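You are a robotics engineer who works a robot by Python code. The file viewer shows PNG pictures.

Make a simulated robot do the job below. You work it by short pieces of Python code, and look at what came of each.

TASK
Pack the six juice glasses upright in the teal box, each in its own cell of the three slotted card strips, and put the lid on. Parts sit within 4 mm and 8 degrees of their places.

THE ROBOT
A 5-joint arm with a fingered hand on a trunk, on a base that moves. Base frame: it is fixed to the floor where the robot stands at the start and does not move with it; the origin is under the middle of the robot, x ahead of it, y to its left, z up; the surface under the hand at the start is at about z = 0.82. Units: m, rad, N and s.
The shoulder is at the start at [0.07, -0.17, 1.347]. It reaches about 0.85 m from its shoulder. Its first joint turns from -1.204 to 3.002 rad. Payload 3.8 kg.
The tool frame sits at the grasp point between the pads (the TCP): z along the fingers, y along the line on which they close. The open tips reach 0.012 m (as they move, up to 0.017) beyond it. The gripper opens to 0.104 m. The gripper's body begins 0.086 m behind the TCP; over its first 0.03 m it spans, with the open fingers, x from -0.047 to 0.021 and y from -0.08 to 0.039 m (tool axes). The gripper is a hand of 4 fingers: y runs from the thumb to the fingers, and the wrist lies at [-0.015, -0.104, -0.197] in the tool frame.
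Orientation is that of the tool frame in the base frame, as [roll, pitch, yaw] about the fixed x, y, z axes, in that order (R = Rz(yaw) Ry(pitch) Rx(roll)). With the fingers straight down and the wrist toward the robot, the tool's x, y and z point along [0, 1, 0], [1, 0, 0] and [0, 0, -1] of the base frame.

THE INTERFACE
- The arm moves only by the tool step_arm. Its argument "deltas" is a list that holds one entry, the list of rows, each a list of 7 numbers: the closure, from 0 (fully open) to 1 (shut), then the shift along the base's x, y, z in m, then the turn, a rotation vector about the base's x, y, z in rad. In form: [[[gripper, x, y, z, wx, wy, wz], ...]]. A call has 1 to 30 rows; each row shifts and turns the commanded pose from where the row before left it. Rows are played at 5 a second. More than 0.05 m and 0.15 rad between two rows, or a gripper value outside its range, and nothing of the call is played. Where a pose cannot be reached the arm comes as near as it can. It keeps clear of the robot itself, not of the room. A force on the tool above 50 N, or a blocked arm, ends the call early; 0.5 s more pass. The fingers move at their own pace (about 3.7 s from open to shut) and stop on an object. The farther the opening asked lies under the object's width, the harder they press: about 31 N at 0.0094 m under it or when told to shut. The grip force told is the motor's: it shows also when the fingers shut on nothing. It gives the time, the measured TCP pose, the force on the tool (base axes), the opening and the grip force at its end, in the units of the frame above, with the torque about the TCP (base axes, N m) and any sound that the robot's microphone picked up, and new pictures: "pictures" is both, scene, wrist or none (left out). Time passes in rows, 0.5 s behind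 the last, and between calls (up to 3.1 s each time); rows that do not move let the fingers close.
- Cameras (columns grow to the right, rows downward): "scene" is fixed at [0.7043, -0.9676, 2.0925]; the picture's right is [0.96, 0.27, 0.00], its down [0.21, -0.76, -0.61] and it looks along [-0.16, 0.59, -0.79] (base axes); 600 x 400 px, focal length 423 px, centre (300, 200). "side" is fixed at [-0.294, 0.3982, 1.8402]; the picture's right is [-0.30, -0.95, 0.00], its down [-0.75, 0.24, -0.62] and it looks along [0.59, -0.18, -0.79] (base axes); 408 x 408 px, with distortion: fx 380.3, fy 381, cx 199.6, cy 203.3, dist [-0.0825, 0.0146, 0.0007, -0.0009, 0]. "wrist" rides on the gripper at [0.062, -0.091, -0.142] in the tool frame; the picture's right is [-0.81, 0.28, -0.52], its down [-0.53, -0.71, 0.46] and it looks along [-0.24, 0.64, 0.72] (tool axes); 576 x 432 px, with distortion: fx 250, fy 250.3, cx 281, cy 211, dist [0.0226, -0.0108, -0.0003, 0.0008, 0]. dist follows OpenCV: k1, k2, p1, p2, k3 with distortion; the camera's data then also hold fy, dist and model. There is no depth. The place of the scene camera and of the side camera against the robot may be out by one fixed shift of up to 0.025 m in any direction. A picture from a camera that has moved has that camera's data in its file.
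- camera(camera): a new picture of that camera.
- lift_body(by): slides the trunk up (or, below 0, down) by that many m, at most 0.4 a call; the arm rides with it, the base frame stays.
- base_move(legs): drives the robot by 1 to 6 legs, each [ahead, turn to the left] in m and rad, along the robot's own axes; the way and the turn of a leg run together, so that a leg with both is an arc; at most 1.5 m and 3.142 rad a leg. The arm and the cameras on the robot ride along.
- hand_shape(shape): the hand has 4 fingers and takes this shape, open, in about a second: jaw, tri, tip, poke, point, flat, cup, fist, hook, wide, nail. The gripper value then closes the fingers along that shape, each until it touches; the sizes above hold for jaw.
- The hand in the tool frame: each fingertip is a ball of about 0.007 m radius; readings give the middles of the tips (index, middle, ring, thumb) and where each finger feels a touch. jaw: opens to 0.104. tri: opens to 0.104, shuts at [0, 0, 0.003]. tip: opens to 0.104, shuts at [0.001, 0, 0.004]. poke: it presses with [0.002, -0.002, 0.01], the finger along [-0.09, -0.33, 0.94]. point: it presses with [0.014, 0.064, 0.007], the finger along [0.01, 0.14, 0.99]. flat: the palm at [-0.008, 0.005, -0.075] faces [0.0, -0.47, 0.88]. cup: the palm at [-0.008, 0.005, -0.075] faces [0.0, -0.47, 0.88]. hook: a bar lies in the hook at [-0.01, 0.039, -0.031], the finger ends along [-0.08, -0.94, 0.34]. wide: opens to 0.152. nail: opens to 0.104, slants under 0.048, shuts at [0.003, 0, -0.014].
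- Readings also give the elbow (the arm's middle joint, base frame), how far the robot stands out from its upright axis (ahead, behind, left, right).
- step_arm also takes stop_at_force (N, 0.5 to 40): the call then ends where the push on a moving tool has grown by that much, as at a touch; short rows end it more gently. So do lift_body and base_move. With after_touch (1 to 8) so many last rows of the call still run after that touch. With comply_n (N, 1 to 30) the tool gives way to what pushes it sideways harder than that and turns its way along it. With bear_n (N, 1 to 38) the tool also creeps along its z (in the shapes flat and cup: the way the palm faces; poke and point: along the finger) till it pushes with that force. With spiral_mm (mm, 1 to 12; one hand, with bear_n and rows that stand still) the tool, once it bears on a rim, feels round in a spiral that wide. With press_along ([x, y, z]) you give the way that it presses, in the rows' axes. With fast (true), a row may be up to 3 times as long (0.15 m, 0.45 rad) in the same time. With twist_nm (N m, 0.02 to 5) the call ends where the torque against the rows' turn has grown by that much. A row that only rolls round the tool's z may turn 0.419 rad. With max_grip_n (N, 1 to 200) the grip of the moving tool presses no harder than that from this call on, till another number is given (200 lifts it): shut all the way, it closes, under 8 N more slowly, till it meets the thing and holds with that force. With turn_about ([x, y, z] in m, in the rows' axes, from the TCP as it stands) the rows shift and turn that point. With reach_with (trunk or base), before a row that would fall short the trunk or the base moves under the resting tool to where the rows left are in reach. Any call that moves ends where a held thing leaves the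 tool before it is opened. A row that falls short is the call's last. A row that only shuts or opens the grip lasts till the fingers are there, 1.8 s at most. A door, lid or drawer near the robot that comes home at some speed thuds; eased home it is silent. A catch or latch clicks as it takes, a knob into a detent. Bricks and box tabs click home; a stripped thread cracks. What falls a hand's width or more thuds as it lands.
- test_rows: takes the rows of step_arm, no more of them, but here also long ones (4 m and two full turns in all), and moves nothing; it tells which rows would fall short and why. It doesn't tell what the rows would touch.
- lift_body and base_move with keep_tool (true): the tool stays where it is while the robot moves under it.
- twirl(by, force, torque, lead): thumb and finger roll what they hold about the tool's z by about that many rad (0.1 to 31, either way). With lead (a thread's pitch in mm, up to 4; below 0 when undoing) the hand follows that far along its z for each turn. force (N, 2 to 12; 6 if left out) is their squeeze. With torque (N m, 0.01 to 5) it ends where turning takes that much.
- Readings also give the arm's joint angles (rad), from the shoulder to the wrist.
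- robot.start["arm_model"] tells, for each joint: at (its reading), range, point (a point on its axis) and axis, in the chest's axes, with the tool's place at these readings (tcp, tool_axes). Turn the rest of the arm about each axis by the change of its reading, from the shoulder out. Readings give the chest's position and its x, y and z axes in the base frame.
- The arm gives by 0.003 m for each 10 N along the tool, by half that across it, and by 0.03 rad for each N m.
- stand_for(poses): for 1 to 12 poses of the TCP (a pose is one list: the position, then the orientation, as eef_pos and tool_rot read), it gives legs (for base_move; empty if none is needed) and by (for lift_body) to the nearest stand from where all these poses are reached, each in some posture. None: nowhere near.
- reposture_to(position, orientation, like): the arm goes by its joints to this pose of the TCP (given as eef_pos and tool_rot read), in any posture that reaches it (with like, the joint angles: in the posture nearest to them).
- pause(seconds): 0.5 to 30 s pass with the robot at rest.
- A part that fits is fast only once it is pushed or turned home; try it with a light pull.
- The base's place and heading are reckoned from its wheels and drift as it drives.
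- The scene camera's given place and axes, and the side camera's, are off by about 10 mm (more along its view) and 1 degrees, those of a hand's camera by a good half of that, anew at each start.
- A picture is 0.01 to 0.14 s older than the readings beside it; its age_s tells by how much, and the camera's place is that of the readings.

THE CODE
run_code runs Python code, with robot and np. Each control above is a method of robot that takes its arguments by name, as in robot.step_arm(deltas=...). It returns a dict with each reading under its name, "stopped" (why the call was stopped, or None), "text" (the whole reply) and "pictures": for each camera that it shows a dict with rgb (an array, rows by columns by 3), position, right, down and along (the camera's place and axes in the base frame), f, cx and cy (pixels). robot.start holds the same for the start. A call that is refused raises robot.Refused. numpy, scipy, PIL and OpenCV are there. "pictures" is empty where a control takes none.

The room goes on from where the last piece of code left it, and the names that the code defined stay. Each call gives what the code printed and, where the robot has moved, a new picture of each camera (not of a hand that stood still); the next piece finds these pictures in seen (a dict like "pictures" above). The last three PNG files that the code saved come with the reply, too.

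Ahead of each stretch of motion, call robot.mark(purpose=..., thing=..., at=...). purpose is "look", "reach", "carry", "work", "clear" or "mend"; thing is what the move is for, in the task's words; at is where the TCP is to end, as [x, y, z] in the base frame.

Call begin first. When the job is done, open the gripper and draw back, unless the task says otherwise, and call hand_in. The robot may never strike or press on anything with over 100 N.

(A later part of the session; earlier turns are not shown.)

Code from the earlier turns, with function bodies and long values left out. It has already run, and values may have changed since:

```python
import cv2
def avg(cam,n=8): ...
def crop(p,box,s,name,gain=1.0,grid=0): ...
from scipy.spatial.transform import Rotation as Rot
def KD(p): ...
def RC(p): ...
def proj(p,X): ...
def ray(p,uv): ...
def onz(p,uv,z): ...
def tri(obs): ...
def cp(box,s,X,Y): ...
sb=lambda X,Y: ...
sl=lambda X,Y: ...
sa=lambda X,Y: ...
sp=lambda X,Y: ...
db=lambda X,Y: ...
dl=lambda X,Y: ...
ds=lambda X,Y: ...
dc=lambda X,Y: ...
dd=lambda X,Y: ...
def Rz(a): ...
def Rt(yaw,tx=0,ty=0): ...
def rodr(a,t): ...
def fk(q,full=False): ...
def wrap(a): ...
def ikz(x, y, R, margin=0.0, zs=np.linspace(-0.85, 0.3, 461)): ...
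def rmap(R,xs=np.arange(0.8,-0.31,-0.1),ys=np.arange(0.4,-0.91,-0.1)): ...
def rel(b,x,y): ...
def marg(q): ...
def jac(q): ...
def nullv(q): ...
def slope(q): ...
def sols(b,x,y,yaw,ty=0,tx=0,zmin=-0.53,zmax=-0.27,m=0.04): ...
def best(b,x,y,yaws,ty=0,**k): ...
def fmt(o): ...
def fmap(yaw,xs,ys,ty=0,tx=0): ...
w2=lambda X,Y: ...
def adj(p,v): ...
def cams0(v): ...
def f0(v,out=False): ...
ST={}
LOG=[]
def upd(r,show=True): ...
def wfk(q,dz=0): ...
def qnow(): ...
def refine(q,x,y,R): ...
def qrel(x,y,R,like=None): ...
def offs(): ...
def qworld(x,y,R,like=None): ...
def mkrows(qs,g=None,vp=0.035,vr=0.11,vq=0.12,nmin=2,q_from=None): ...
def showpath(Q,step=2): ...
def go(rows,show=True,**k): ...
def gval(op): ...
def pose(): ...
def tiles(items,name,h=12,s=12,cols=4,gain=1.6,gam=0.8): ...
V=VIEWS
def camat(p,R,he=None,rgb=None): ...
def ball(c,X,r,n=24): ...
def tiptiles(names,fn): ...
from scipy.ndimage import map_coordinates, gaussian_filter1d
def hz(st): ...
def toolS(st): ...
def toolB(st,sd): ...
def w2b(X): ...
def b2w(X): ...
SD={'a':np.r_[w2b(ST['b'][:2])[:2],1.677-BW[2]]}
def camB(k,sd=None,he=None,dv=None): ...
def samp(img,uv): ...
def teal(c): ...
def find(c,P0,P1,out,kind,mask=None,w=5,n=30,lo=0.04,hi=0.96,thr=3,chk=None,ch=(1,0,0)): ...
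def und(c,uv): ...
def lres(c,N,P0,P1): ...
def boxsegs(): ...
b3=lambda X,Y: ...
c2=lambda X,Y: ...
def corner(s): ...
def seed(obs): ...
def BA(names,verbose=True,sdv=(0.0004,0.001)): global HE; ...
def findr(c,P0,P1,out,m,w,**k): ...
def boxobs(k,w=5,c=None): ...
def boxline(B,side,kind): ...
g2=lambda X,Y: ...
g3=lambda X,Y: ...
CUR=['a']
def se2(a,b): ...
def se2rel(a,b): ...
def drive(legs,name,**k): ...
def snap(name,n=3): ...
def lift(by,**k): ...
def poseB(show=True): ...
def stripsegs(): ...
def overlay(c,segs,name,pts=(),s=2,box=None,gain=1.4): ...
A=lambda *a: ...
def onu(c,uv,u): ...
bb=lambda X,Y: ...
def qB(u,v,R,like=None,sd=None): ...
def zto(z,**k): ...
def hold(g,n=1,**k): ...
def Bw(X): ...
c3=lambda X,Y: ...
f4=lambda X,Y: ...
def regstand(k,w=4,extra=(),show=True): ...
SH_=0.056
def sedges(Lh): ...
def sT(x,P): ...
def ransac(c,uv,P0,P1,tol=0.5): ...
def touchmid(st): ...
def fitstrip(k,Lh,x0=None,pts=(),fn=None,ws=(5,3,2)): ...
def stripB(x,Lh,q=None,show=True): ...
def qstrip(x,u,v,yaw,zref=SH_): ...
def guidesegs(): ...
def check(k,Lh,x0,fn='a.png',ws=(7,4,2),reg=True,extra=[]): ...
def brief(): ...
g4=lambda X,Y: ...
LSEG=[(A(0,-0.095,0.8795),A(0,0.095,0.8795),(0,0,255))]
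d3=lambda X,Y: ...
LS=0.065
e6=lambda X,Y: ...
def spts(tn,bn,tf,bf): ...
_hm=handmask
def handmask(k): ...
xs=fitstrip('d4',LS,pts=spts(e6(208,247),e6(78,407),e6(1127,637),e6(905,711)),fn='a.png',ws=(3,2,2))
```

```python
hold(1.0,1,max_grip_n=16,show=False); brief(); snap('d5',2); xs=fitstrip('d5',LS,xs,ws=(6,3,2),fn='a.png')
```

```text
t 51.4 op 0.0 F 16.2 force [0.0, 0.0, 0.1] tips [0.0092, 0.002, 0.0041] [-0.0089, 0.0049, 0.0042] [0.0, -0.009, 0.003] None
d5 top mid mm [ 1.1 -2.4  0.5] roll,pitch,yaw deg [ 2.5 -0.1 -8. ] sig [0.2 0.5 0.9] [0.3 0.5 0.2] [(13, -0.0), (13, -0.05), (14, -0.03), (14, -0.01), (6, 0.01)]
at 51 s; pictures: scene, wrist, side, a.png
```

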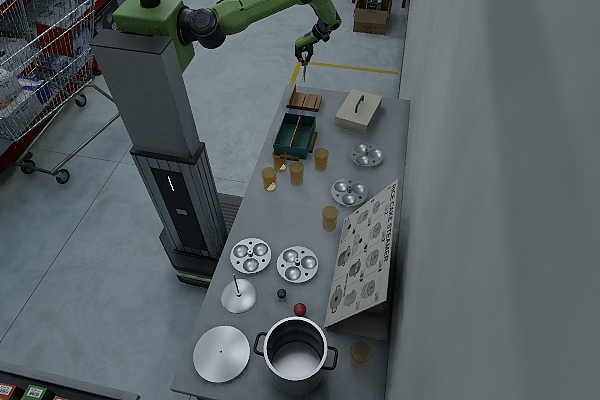

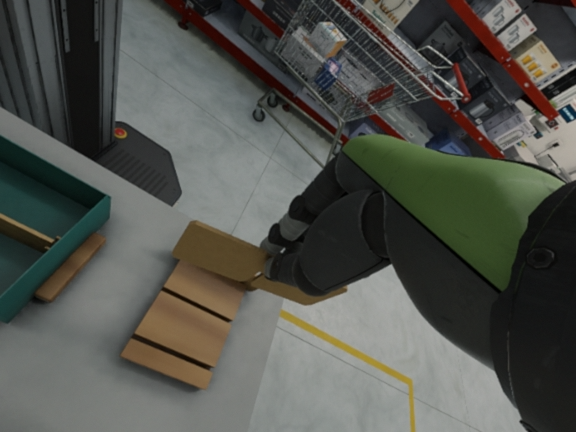

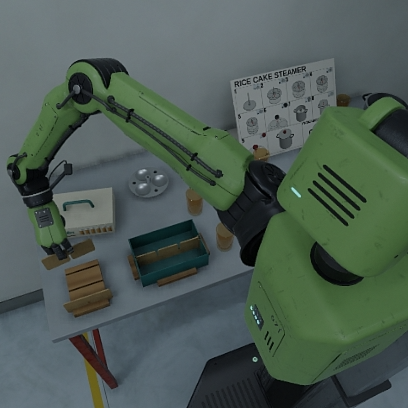

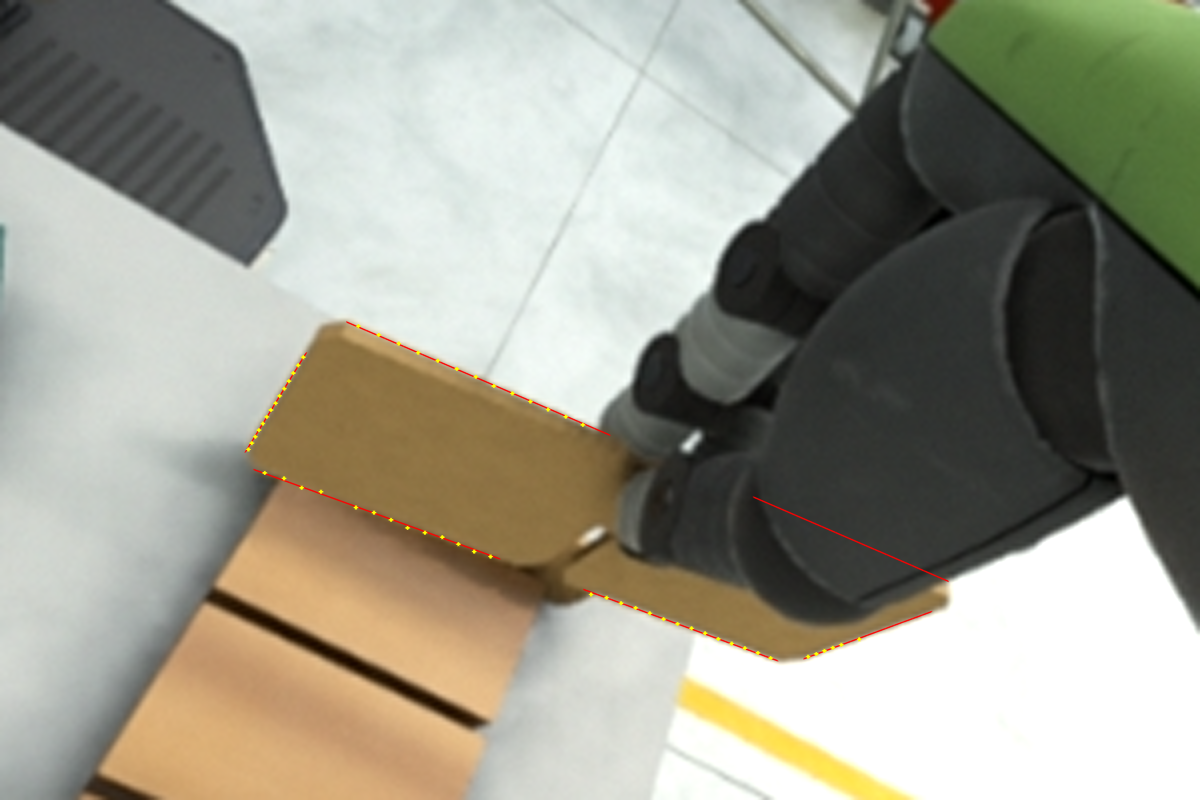

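```python
drive([[-0.222,0.0]],'e'); snap('e1',2); xs=fitstrip('e1',LS,xs,ws=(7,3,2)); pts=regstand('e1',8); poseB()
overlay(camB('e1'),boxsegs()+LSEG,'a.png',pts,s=3,box=(50,100,440,432),gain=1.7)
q=qstrip(xs,0,0.0333,np.pi/2); rows,Q=mkrows([q],vr=0.12); print(len(rows),marg(q),slope(q))
for qq in Q[::2]+[Q[-1]]: stripB(xs,LS,qq)
showpath(Q,4)
```

```text
clock: 53.5 | eef_pos: [0.2728, 0.3459, 1.0389] | tool_rot: [3.14, 0.004, -1.472] | force: [0.1, 0.2, 0.6] | wrist_torque: [0.01, 0.01, 0.03] | opening: 0.0 | finger_force: 16.2 | fingertips: [[0.0041, 0.0047, 0.0047], [-0.0082, 0.0028, 0.0047], [-0.0253, -0.0041, -0.0647], [0.0002, -0.008, 0.0035]] | touch: [[0.0025, 0.0012, 0.0035], [-0.0069, 0.0006, 0.0029], -, [-0.0011, -0.003, 0.0042]] | joint angles: [-1.005, 2.196, 0.0, 1.372, 0.0, 1.035, 0.803] | trunk travel left (down, up): [-0.811, 0.129] | robot x, y, heading: [-0.1009, -0.1119, 1.651]
odo [-0.2172  0.004  -0.003 ] stand [-0.437  -0.3817  1.5557]
e1 top mid mm [ 0.3  0.8 -7.6] roll,pitch,yaw deg [13.3 -2.5  8.6] sig [0.6 3.1 6. ] [6.7 1.1 1.1] [(14, -0.05), (12, -0.04), (12, 0.0)]
stand e [-0.4327 -0.3862  1.566 ] [((1, 0), 'ridge', 30, np.float64(-0.06)), ((-1, 0), 'sil', 10, np.float64(0.12)), ((0, 1), 'ridge', 26, np.float64(-0.56)), ((0, -1), 'ridge', 30, np.float64(0.36))]
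B: TCP [-0.0214  0.0372  1.0399] yaw -179.39 tilt x,y [ 0.01 -0.15] offs [-0.0001  0.0002 -0.0005] [ 0.0002  0.0017 -0.001 ]
14 0.4358541695387811 1.1577711691016337
bottom +x,mid,-x / top mid (mm): [-17.8 -25.8 989.1] [ -9.1  38.5 993.1] [ -0.5 102.8 997.2] [ -22.2   36.8 1047.6]
bottom +x,mid,-x / top mid (mm): [-18.1 -24.5 976.4] [ -0.9  37.9 982.6] [ 16.3 100.2 988.8] [ -14.4   36.2 1037. ]
bottom +x,mid,-x / top mid (mm): [-21.6 -20.  957.1] [  9.2  36.6 966. ] [ 40.1  93.1 974.9] [  -4.3   35.4 1020.3]
bottom +x,mid,-x / top mid (mm): [-28.2 -12.4 940.4] [ 14.9  35.3 950.6] [ 58.   82.9 960.8] [   2.5   34.8 1005.2]
bottom +x,mid,-x / top mid (mm): [-37.   -2.  926.9] [ 16.2  34.2 936.5] [ 69.3  70.3 946.2] [  5.9  34.5 991.6]
bottom +x,mid,-x / top mid (mm): [-47.3  10.5 916.9] [ 13.1  33.5 924.1] [ 73.5  56.4 931.4] [  6.2  34.2 979.7]
bottom +x,mid,-x / top mid (mm): [-58.3  24.6 910.4] [  6.1  33.2 913.5] [ 70.4  41.9 916.7] [  3.3  33.7 969.4]
bottom +x,mid,-x / top mid (mm): [-65.   33.3 908.2] [  0.   33.3 908.2] [ 65.   33.3 908.2] [  0.   33.3 964.2]
bottom +x,mid,-x / top mid (mm): [-65.   33.3 908.2] [  0.   33.3 908.2] [ 65.   33.3 908.2] [  0.   33.3 964.2]
[0.273 0.346 1.039] tilt 0.2 yaw -174.3 m 0.15
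[0.291 0.346 1.012] tilt 4.8 yaw 165.0 m 0.22
[0.301 0.346 0.983] tilt 8.6 yaw 138.7 m 0.31
[0.298 0.346 0.961] tilt 12.2 yaw 111.9 m 0.41
[0.294 0.345 0.956] tilt 13.6 yaw 103.6 m 0.44
at 53 s; pictures: scene, wrist, side, a.png
```

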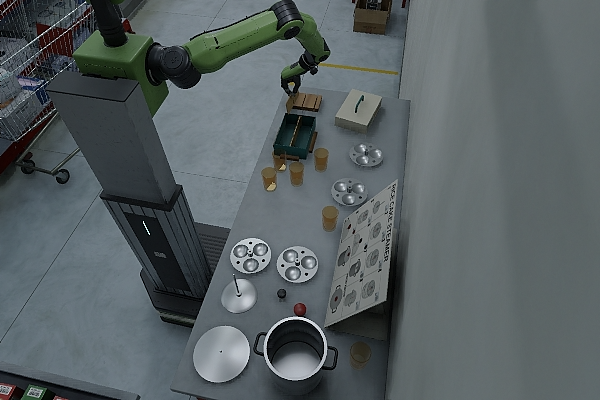

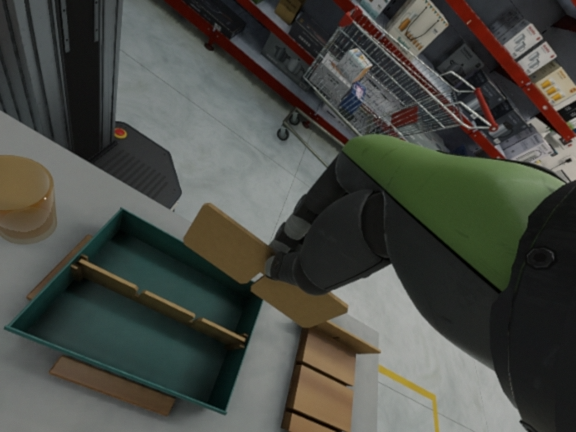

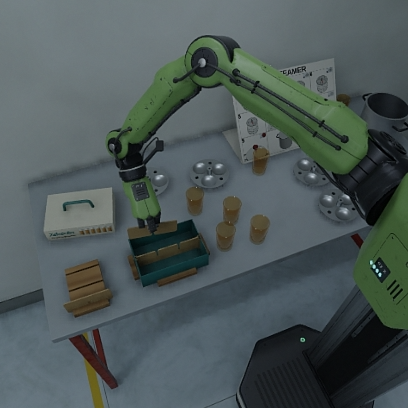

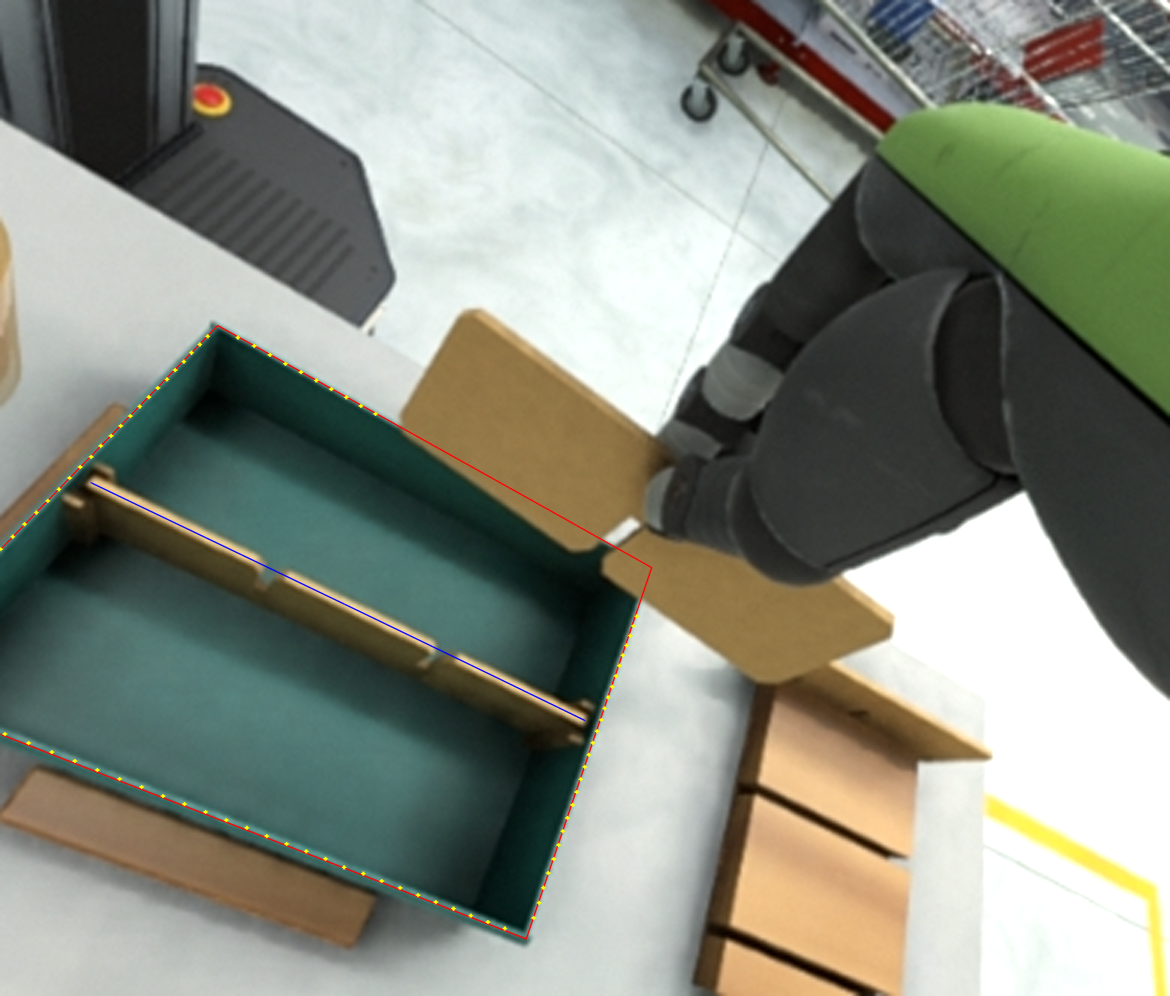

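```python
import io,contextlib
def autostrip(k,Lh,x0,fn=None,wide=True):
    c=camat(np.zeros(3),np.eye(3),rgb=V[k]['rgb']); V[k].pop('occ',None); m=handmask(k); a=np.array(V[k]['rgb'],np.float32); br=cv2.GaussianBlur(a[...,0]-a[...,2],(0,0),1.2)
    E=sedges(Lh); P=np.vstack([np.linspace(p0,p1,10) for p0,p1,o in E]); Out=np.vstack([np.tile(o,(10,1)) for p0,p1,o in E]); tm=touchmid(V[k]['st'])
    def score(x):
        R=Rot.from_rotvec(x[3:]).as_matrix(); u0=proj(c,P@R.T+x[:3]); u1=proj(c,(P+Out*1e-3)@R.T+x[:3]); d=u1-u0; d/=np.linalg.norm(d,axis=1,keepdims=True)
        ok=m[u0[:,1].astype(int).clip(0,431),u0[:,0].astype(int).clip(0,575)]==0; f=lambda u:map_coordinates(br,[u[:,1],u[:,0]],order=1)
        return (np.clip(f(u0-2.5*d)-f(u0+2.5*d),-5,35)*ok).sum()
    cand=[]; rs=np.random.RandomState(0)
    for i in range(4000):
        r=A(rs.uniform(-0.2,0.35),x0[4]+rs.randn()*0.04,rs.uniform(-0.35,0.35)) if wide and i%2 else x0[3:]+rs.randn(3)*0.04
        z=x0[2]+rs.randn()*0.003; R=Rot.from_rotvec(r).as_matrix(); x=np.r_[tm+R@A(x0[0]+rs.randn()*0.002,rs.randn()*0.0005,z-tm[2]),r]; cand.append((score(x),x))
    cand.sort(key=lambda t:-t[0]); out=[]
    for s,x in cand[:5]:
        try:
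            with contextlib.redirect_stdout(io.StringIO()): x=fitstrip(k,Lh,x,ws=(4,2.5))
            out.append((score(x),x))
        except Exception as e: pass
    return fitstrip(k,Lh,max(out,key=lambda t:t[0])[1],ws=(2,),fn=fn)
xs=autostrip('e1',LS,V['d5']['strip'],'a.png')
```

```text
e1 top mid mm [-0.1 -1.2  0.7] roll,pitch,yaw deg [ 6.8 -1.5  7.9] sig [0.3 0.3 0.4] [0.2 0.4 0.3] [(12, 0.06), (4, 0.08), (14, -0.09), (13, -0.13), (14, -0.01), (9, -0.01)]
at 53 s; pictures: a.png
```

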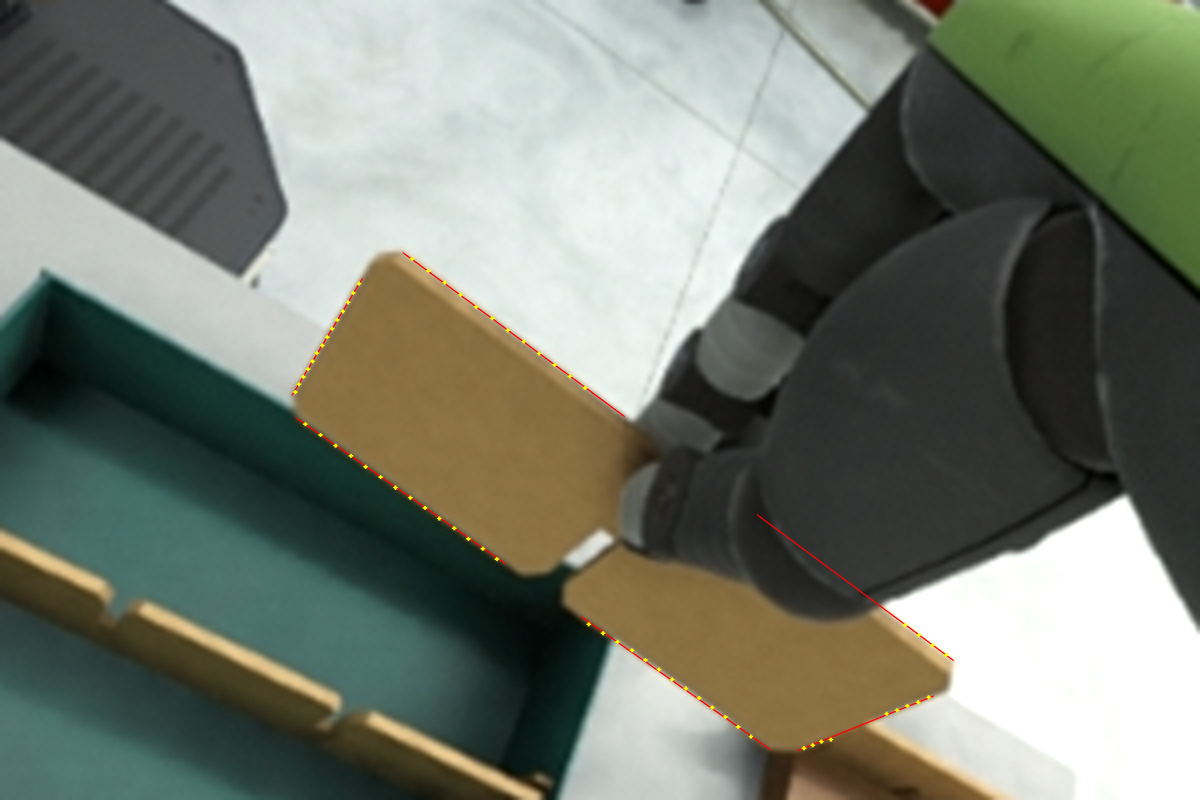

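```python
e3=lambda X,Y:cp((50,100),3,X,Y)
print('slot mouths',[onz(camB('e1'),e3(*X),0.8795)[:2] for X in[(260,560),(285,573),(434,646),(454,657)]])
xp=xs.copy()
q=qstrip(xp,0,0.0333,np.pi/2); rows,Q=mkrows([q],vr=0.12); print(len(rows),marg(q),min(stripB(xs,LS,qq,False)[:3,2].min() for qq in Q))
assert min(stripB(xs,LS,qq,False)[:3,2].min() for qq in Q)>0.89
go(rows,False,max_grip_n=9); brief(); poseB()
def check(k,Lh,x0,fn='a.png',reg=True,extra=[],wide=True,box=(90,130,410,420)):
    snap(k,2); x=autostrip(k,Lh,x0,wide=wide); pts=regstand(k) if reg else (); stripB(x,Lh)
    p,R=toolB(ST,SD[CUR[0]])
    overlay(camB(k),boxsegs()+extra+[(R@sT(x,a)+p,R@sT(x,b)+p,(0,0,255)) for a,b,_ in sedges(Lh)],fn,pts,s=4,box=box,gain=1.7); return x
SLOT=[(A(0,v-0.0055,0.8795),A(0,v+0.0055,0.8795),(255,0,255)) for v in(-0.0333,0.0333)]
xs=check('e2',LS,xs,extra=SLOT)
```

```text
slot mouths [array([-0.001 , -0.0382]), array([-0.0007, -0.0289]), array([-0.0003,  0.0292]), array([0.0001, 0.0377])]
15 0.3472891400013556 0.9068959285235987
t 56.7 op 0.0 F 9.6 force [-0.4, 0.5, 0.1] tips [0.0091, 0.0048, 0.005] [-0.0086, 0.0051, 0.0036] [0.0002, -0.008, 0.0035] None
B: TCP [-0.0003  0.034   0.9634] yaw 97.84 tilt x,y [-7.    0.84] offs [ 0.0009  0.0011 -0.0006] [0.0001 0.0002 0.0008]
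e2 top mid mm [ 0.4 -0.7  0.1] roll,pitch,yaw deg [ 8.2  0.1 -2. ] sig [0.2 0.4 0.6] [0.3 0.5 0.3] [(11, 0.02), (13, 0.0), (14, 0.04), (14, -0.03), (14, 0.03)]
stand e [-0.4308 -0.3883  1.5682] [((1, 0), 'sil', 14, np.float64(0.33)), ((-1, 0), 'ridge', 20, np.float64(-0.26)), ((0, 1), 'sil', 5, np.float64(-0.0))]
bottom +x,mid,-x / top mid (mm): [-64.2  19.5 908.1] [ -0.2  30.9 907.2] [ 63.8  42.3 906.3] [  0.4  32.2 963.1]
at 57 s; pictures: scene, wrist, side, a.png
```

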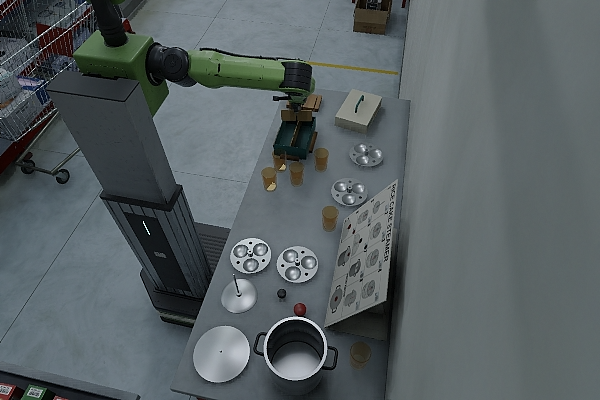

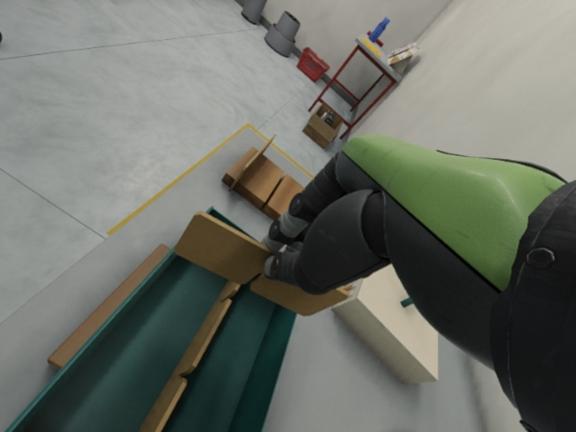

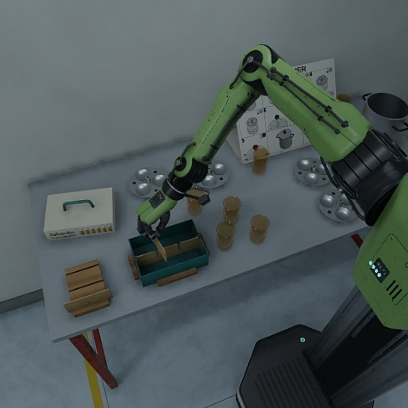

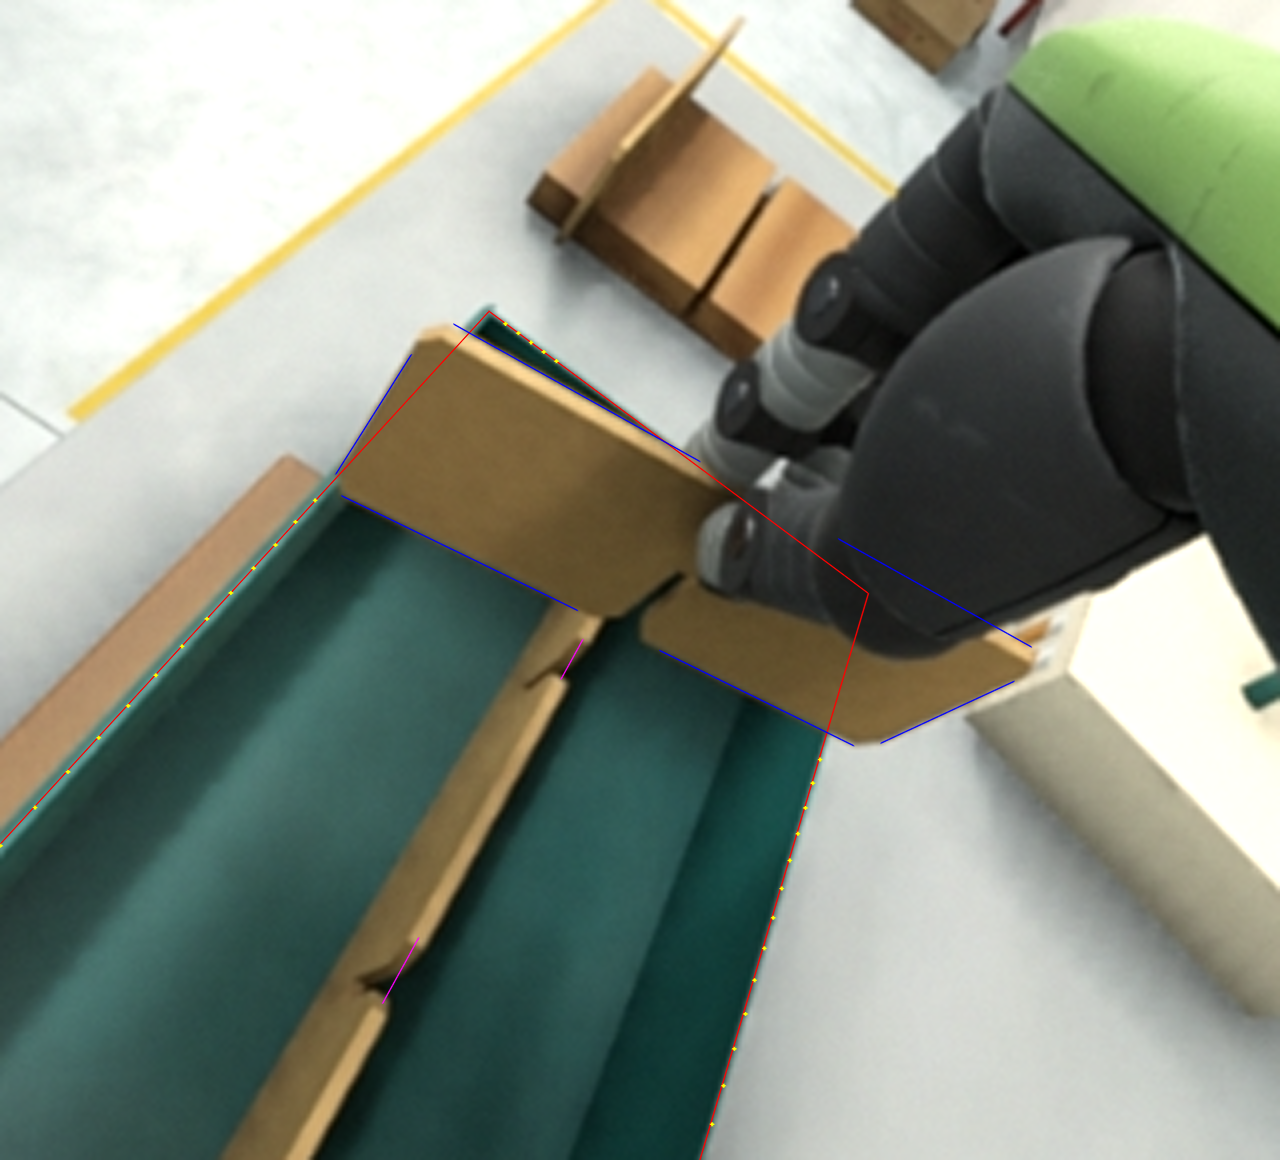

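```python
q=qstrip(xs,0,0.0328,np.pi/2,0.04); rows,Q=mkrows([q],vp=0.015,vr=0.08); print(len(rows)); P=stripB(xs,LS,q)
assert P[:3,2].min()>0.886
go(rows,False); brief(); snap('e3',2); xs=autostrip('e3',LS,xs); P=stripB(xs,LS)
if abs(P[1,0])<0.002:
    lift(0.857-P[1,2],stop_at_force=4); poseB()
    xs=check('e4',LS,xs,extra=SLOT,reg=False)
```

```text
4
bottom +x,mid,-x / top mid (mm): [-65.   32.8 909.6] [ -0.   32.8 909.6] [ 65.   32.8 909.6] [ -0.   32.8 965.6]
t 57.8 op 0.0 F 9.5 force [-0.4, -0.1, 0.4] tips [0.01, 0.0031, 0.0037] [-0.0086, 0.0051, 0.0036] [0.0002, -0.0089, 0.0032] None
e3 top mid mm [ 0.8 -1.7  0.1] roll,pitch,yaw deg [ 6.7  0.2 -4.6] sig [0.2 0.4 0.6] [0.2 0.4 0.3] [(12, 0.02), (12, 0.03), (14, 0.06), (14, -0.02), (14, 0.03)]
bottom +x,mid,-x / top mid (mm): [-65.2  30.6 909.8] [ -0.3  33.7 909.5] [ 64.7  36.8 909.3] [  0.   32.3 965.5]
clock: 61.6 | eef_pos: [0.2943, 0.3463, 0.9124] | tool_rot: [2.999, -0.012, -3.086] | force: [1.1, 0.3, 0.0] | wrist_torque: [0.01, 0.0, 0.0] | opening: 0.0 | finger_force: 9.0 | fingertips: [[0.01, 0.0031, 0.0037], [-0.0083, 0.0049, 0.0049], [-0.0253, -0.0041, -0.0647], [0.0019, -0.0087, 0.0022]] | touch: [[0.0096, -0.0006, 0.0043], [-0.0096, -0.0001, 0.0043], -, [0.0013, -0.0035, 0.0032]] | joint angles: [-0.784, 1.59, 0.0, 1.906, 0.0, -0.349, 1.618] | trunk travel left (down, up): [-0.758, 0.182] | robot x, y, heading: [-0.1009, -0.1118, 1.651]
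B: TCP [0.001  0.0335 0.9122] yaw 88.08 tilt x,y [-8.11  0.57] offs [0.0002 0.0005 0.0005] [0.001  0.0019 0.0007]
e4 top mid mm [ 1.8 -1.1 -0.3] roll,pitch,yaw deg [ 6.8  0.4 -4.5] sig [0.2 0.4 0.7] [0.2 0.4 0.3] [(13, -0.03), (14, 0.0), (14, 0.0), (14, -0.01), (14, 0.01)]
bottom +x,mid,-x / top mid (mm): [-66.5  30.6 857.1] [ -1.5  33.7 856.4] [ 63.4  36.7 855.7] [ -0.9  32.4 912.4]
at 62 s; pictures: scene, wrist, side, a.png
```

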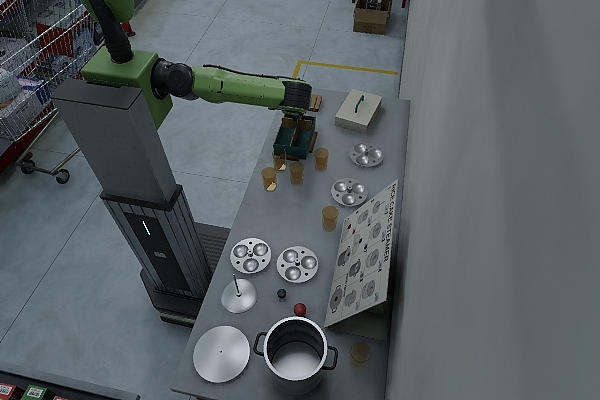

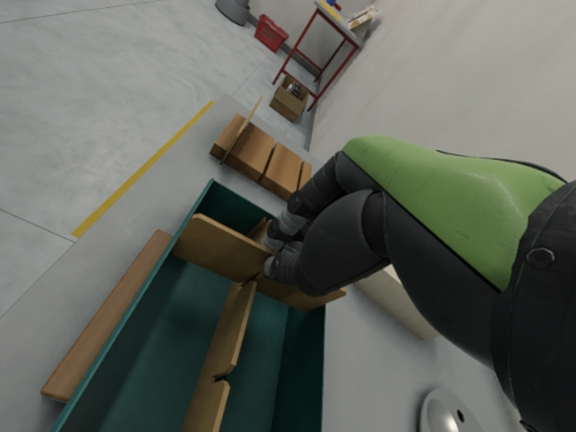

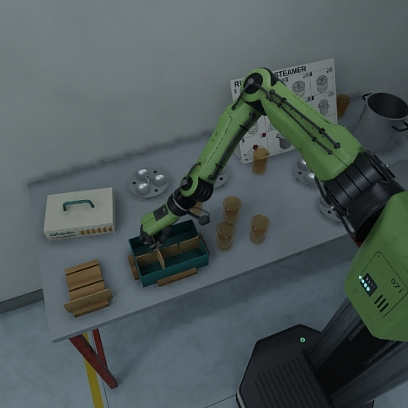

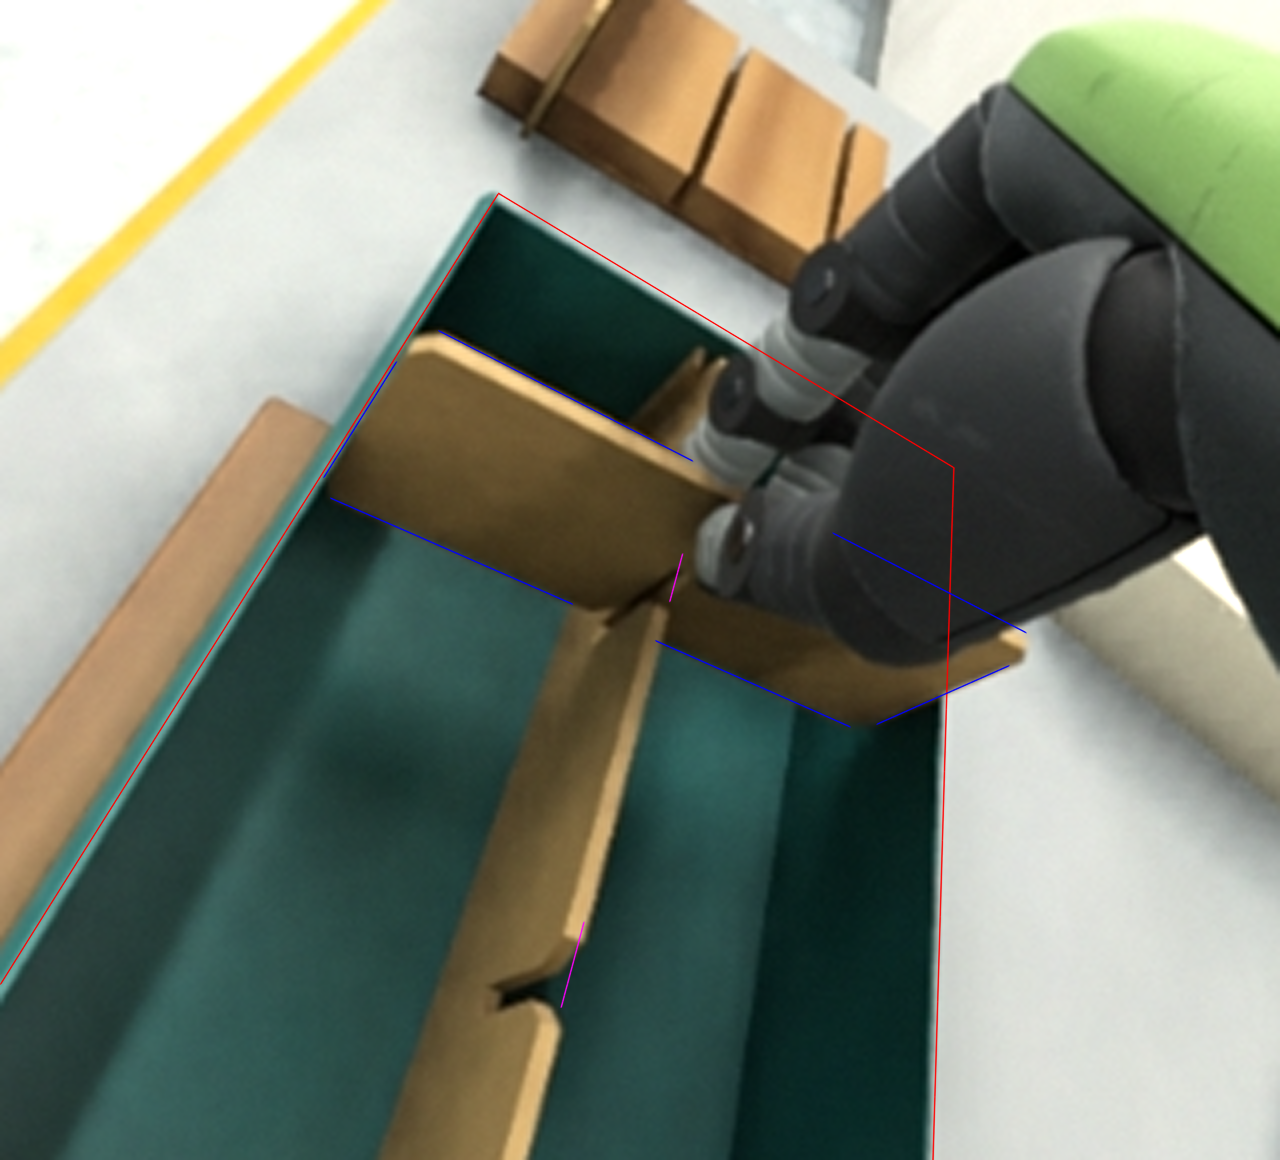

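```python
lift(-0.037,stop_at_force=4); poseB()
xs=check('e5',LS,xs,extra=SLOT,reg=True,wide=False)
```

```text
clock: 63.7 | eef_pos: [0.2946, 0.3456, 0.8926] | tool_rot: [3.001, -0.012, -3.088] | force: [0.0, 0.3, 1.9] | wrist_torque: [-0.03, 0.04, 0.03] | opening: 0.0 | finger_force: 8.8 | fingertips: [[0.0101, 0.0049, 0.0046], [-0.0083, 0.0049, 0.0049], [-0.0253, -0.0041, -0.0647], [0.0019, -0.0087, 0.0022]] | touch: [[0.0092, -0.001, 0.0048], [-0.0091, -0.0002, 0.0035], -, [0.0012, -0.0039, 0.0037]] | joint angles: [-0.785, 1.595, 0.0, 1.908, 0.0, -0.351, 1.625] | trunk travel left (down, up): [-0.738, 0.202] | robot x, y, heading: [-0.1009, -0.1118, 1.651] | stopped: the force on the tool changed by as much as was asked; the commanded pose is now the measured one
B: TCP [0.0003 0.034  0.8929] yaw 87.99 tilt x,y [-8.05  0.65] offs [-0.0001  0.0001 -0.    ] [0.0003 0.0003 0.0002]
e5 top mid mm [ 1.2 -1.4 -0.4] roll,pitch,yaw deg [ 6.2 -0.1 -3.3] sig [0.2 0.4 0.6] [0.2 0.4 0.3] [(13, 0.01), (14, -0.02), (11, 0.01), (14, -0.01), (14, 0.01)]
stand e [-0.4321 -0.3863  1.5638] [((1, 0), 'sil', 12, np.float64(0.02)), ((-1, 0), 'ridge', 20, np.float64(-0.01)), ((0, 1), 'sil', 14, np.float64(-0.0))]
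bottom +x,mid,-x / top mid (mm): [-65.6  33.1 837.4] [ -0.6  34.3 837.1] [ 64.3  35.6 836.8] [ -0.3  32.5 893.1]
at 64 s; pictures: scene, wrist, side, a.png
```

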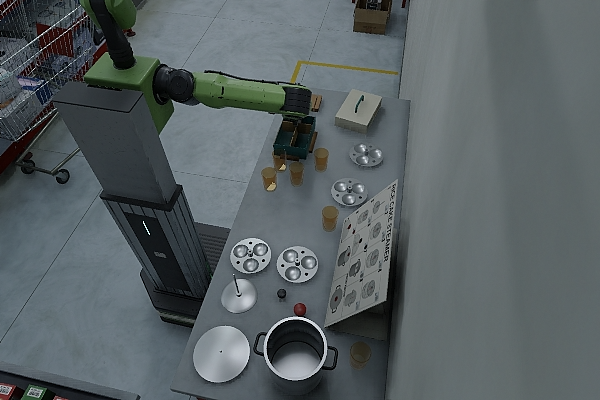

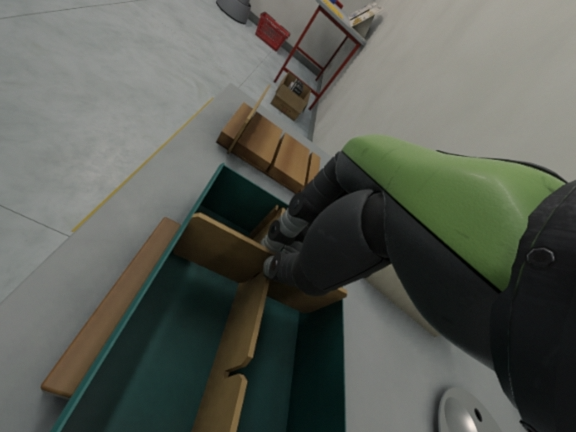

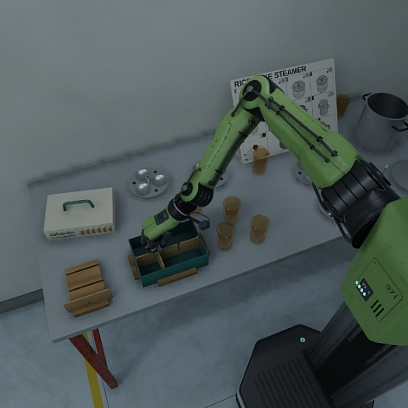

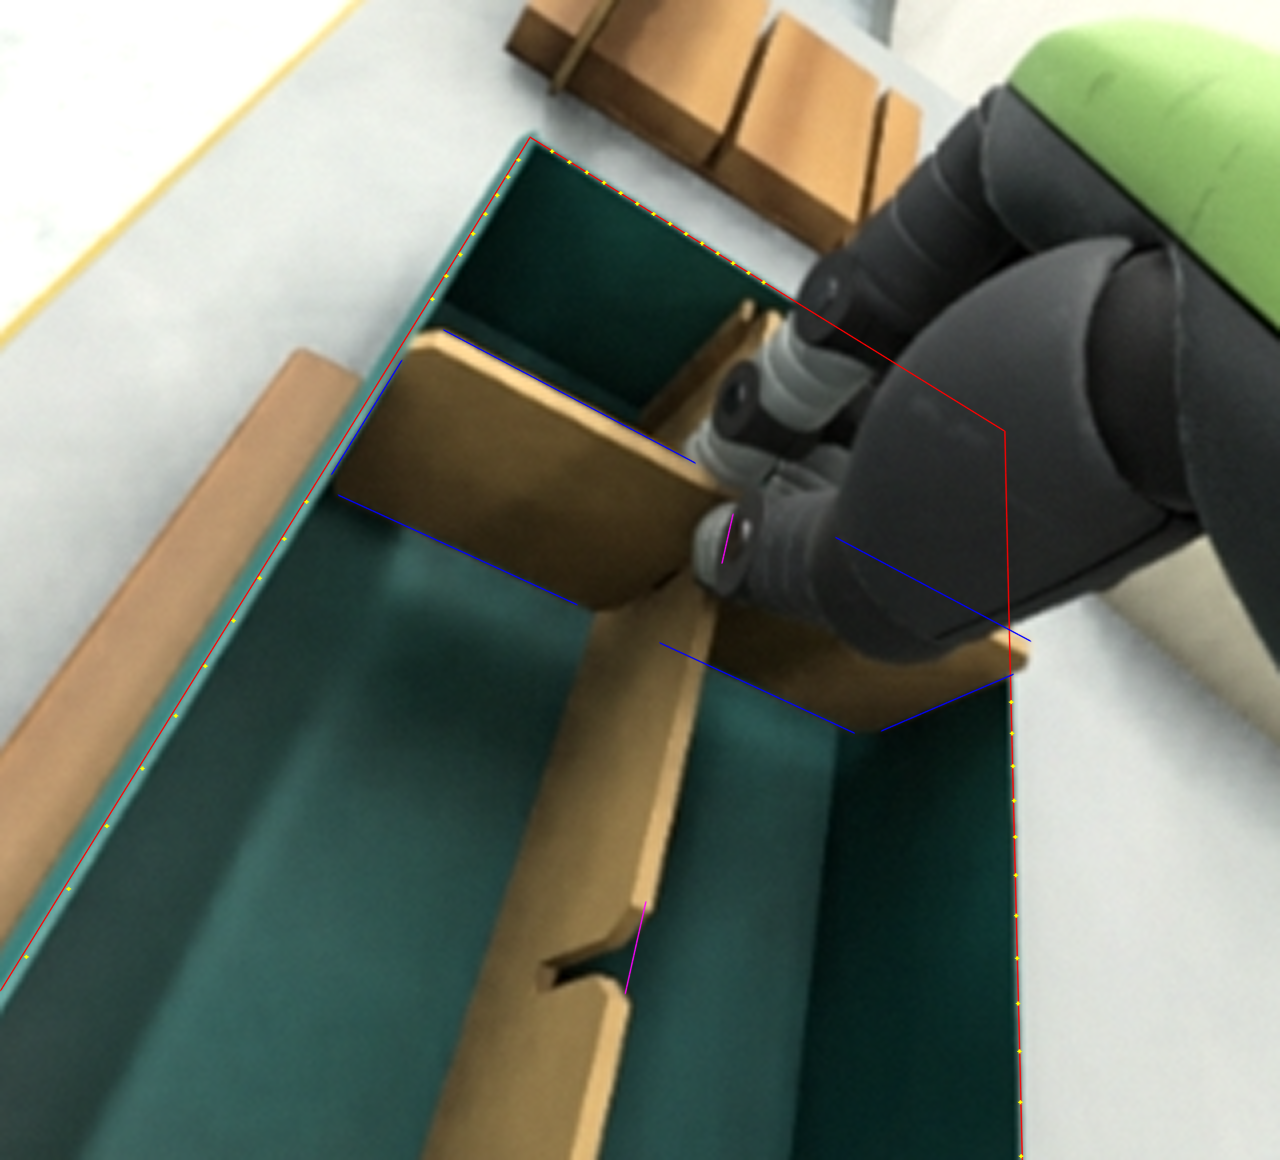

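```python
robot.mark(purpose='clear',thing='first short slotted card strip',at=Bw([0,0.034,0.915]))
hold(gval(0.03),1); snap('e6')
SS=[(A(-0.062,v,0.8795),A(0.062,v,0.8795),(0,0,255)) for v in(0.0333,)]
overlay(camB('e6'),boxsegs()+SS,'a.png',s=4,box=(90,130,410,420),gain=1.7)
```

```text
clock: 65.5 | eef_pos: [0.2926, 0.3469, 0.8949] | tool_rot: [3.001, -0.012, -3.088] | force: [0.1, -0.1, 9.1] | mean force: [-0.1, 0.8, 3.33] | wrist_torque: [-0.29, -0.01, 0.02] | opening: 0.0361 | finger_force: 0.0 | fingertips: [[0.0094, 0.0221, 0.0034], [-0.009, 0.023, 0.0042], [-0.0249, -0.0073, -0.0561], [0.0, -0.0298, 0.0031]] | touch: [-, -, -, [-0.0001, -0.0332, 0.011]] | joint angles: [-0.787, 1.606, 0.0, 1.906, 0.0, -0.349, 1.635] | joints allow a turn about the tool's z of: [0.0, -0.349] | trunk travel left (down, up): [-0.738, 0.202] | robot x, y, heading: [-0.1009, -0.1118, 1.651]
at 66 s; pictures: scene, wrist, side, a.png
```

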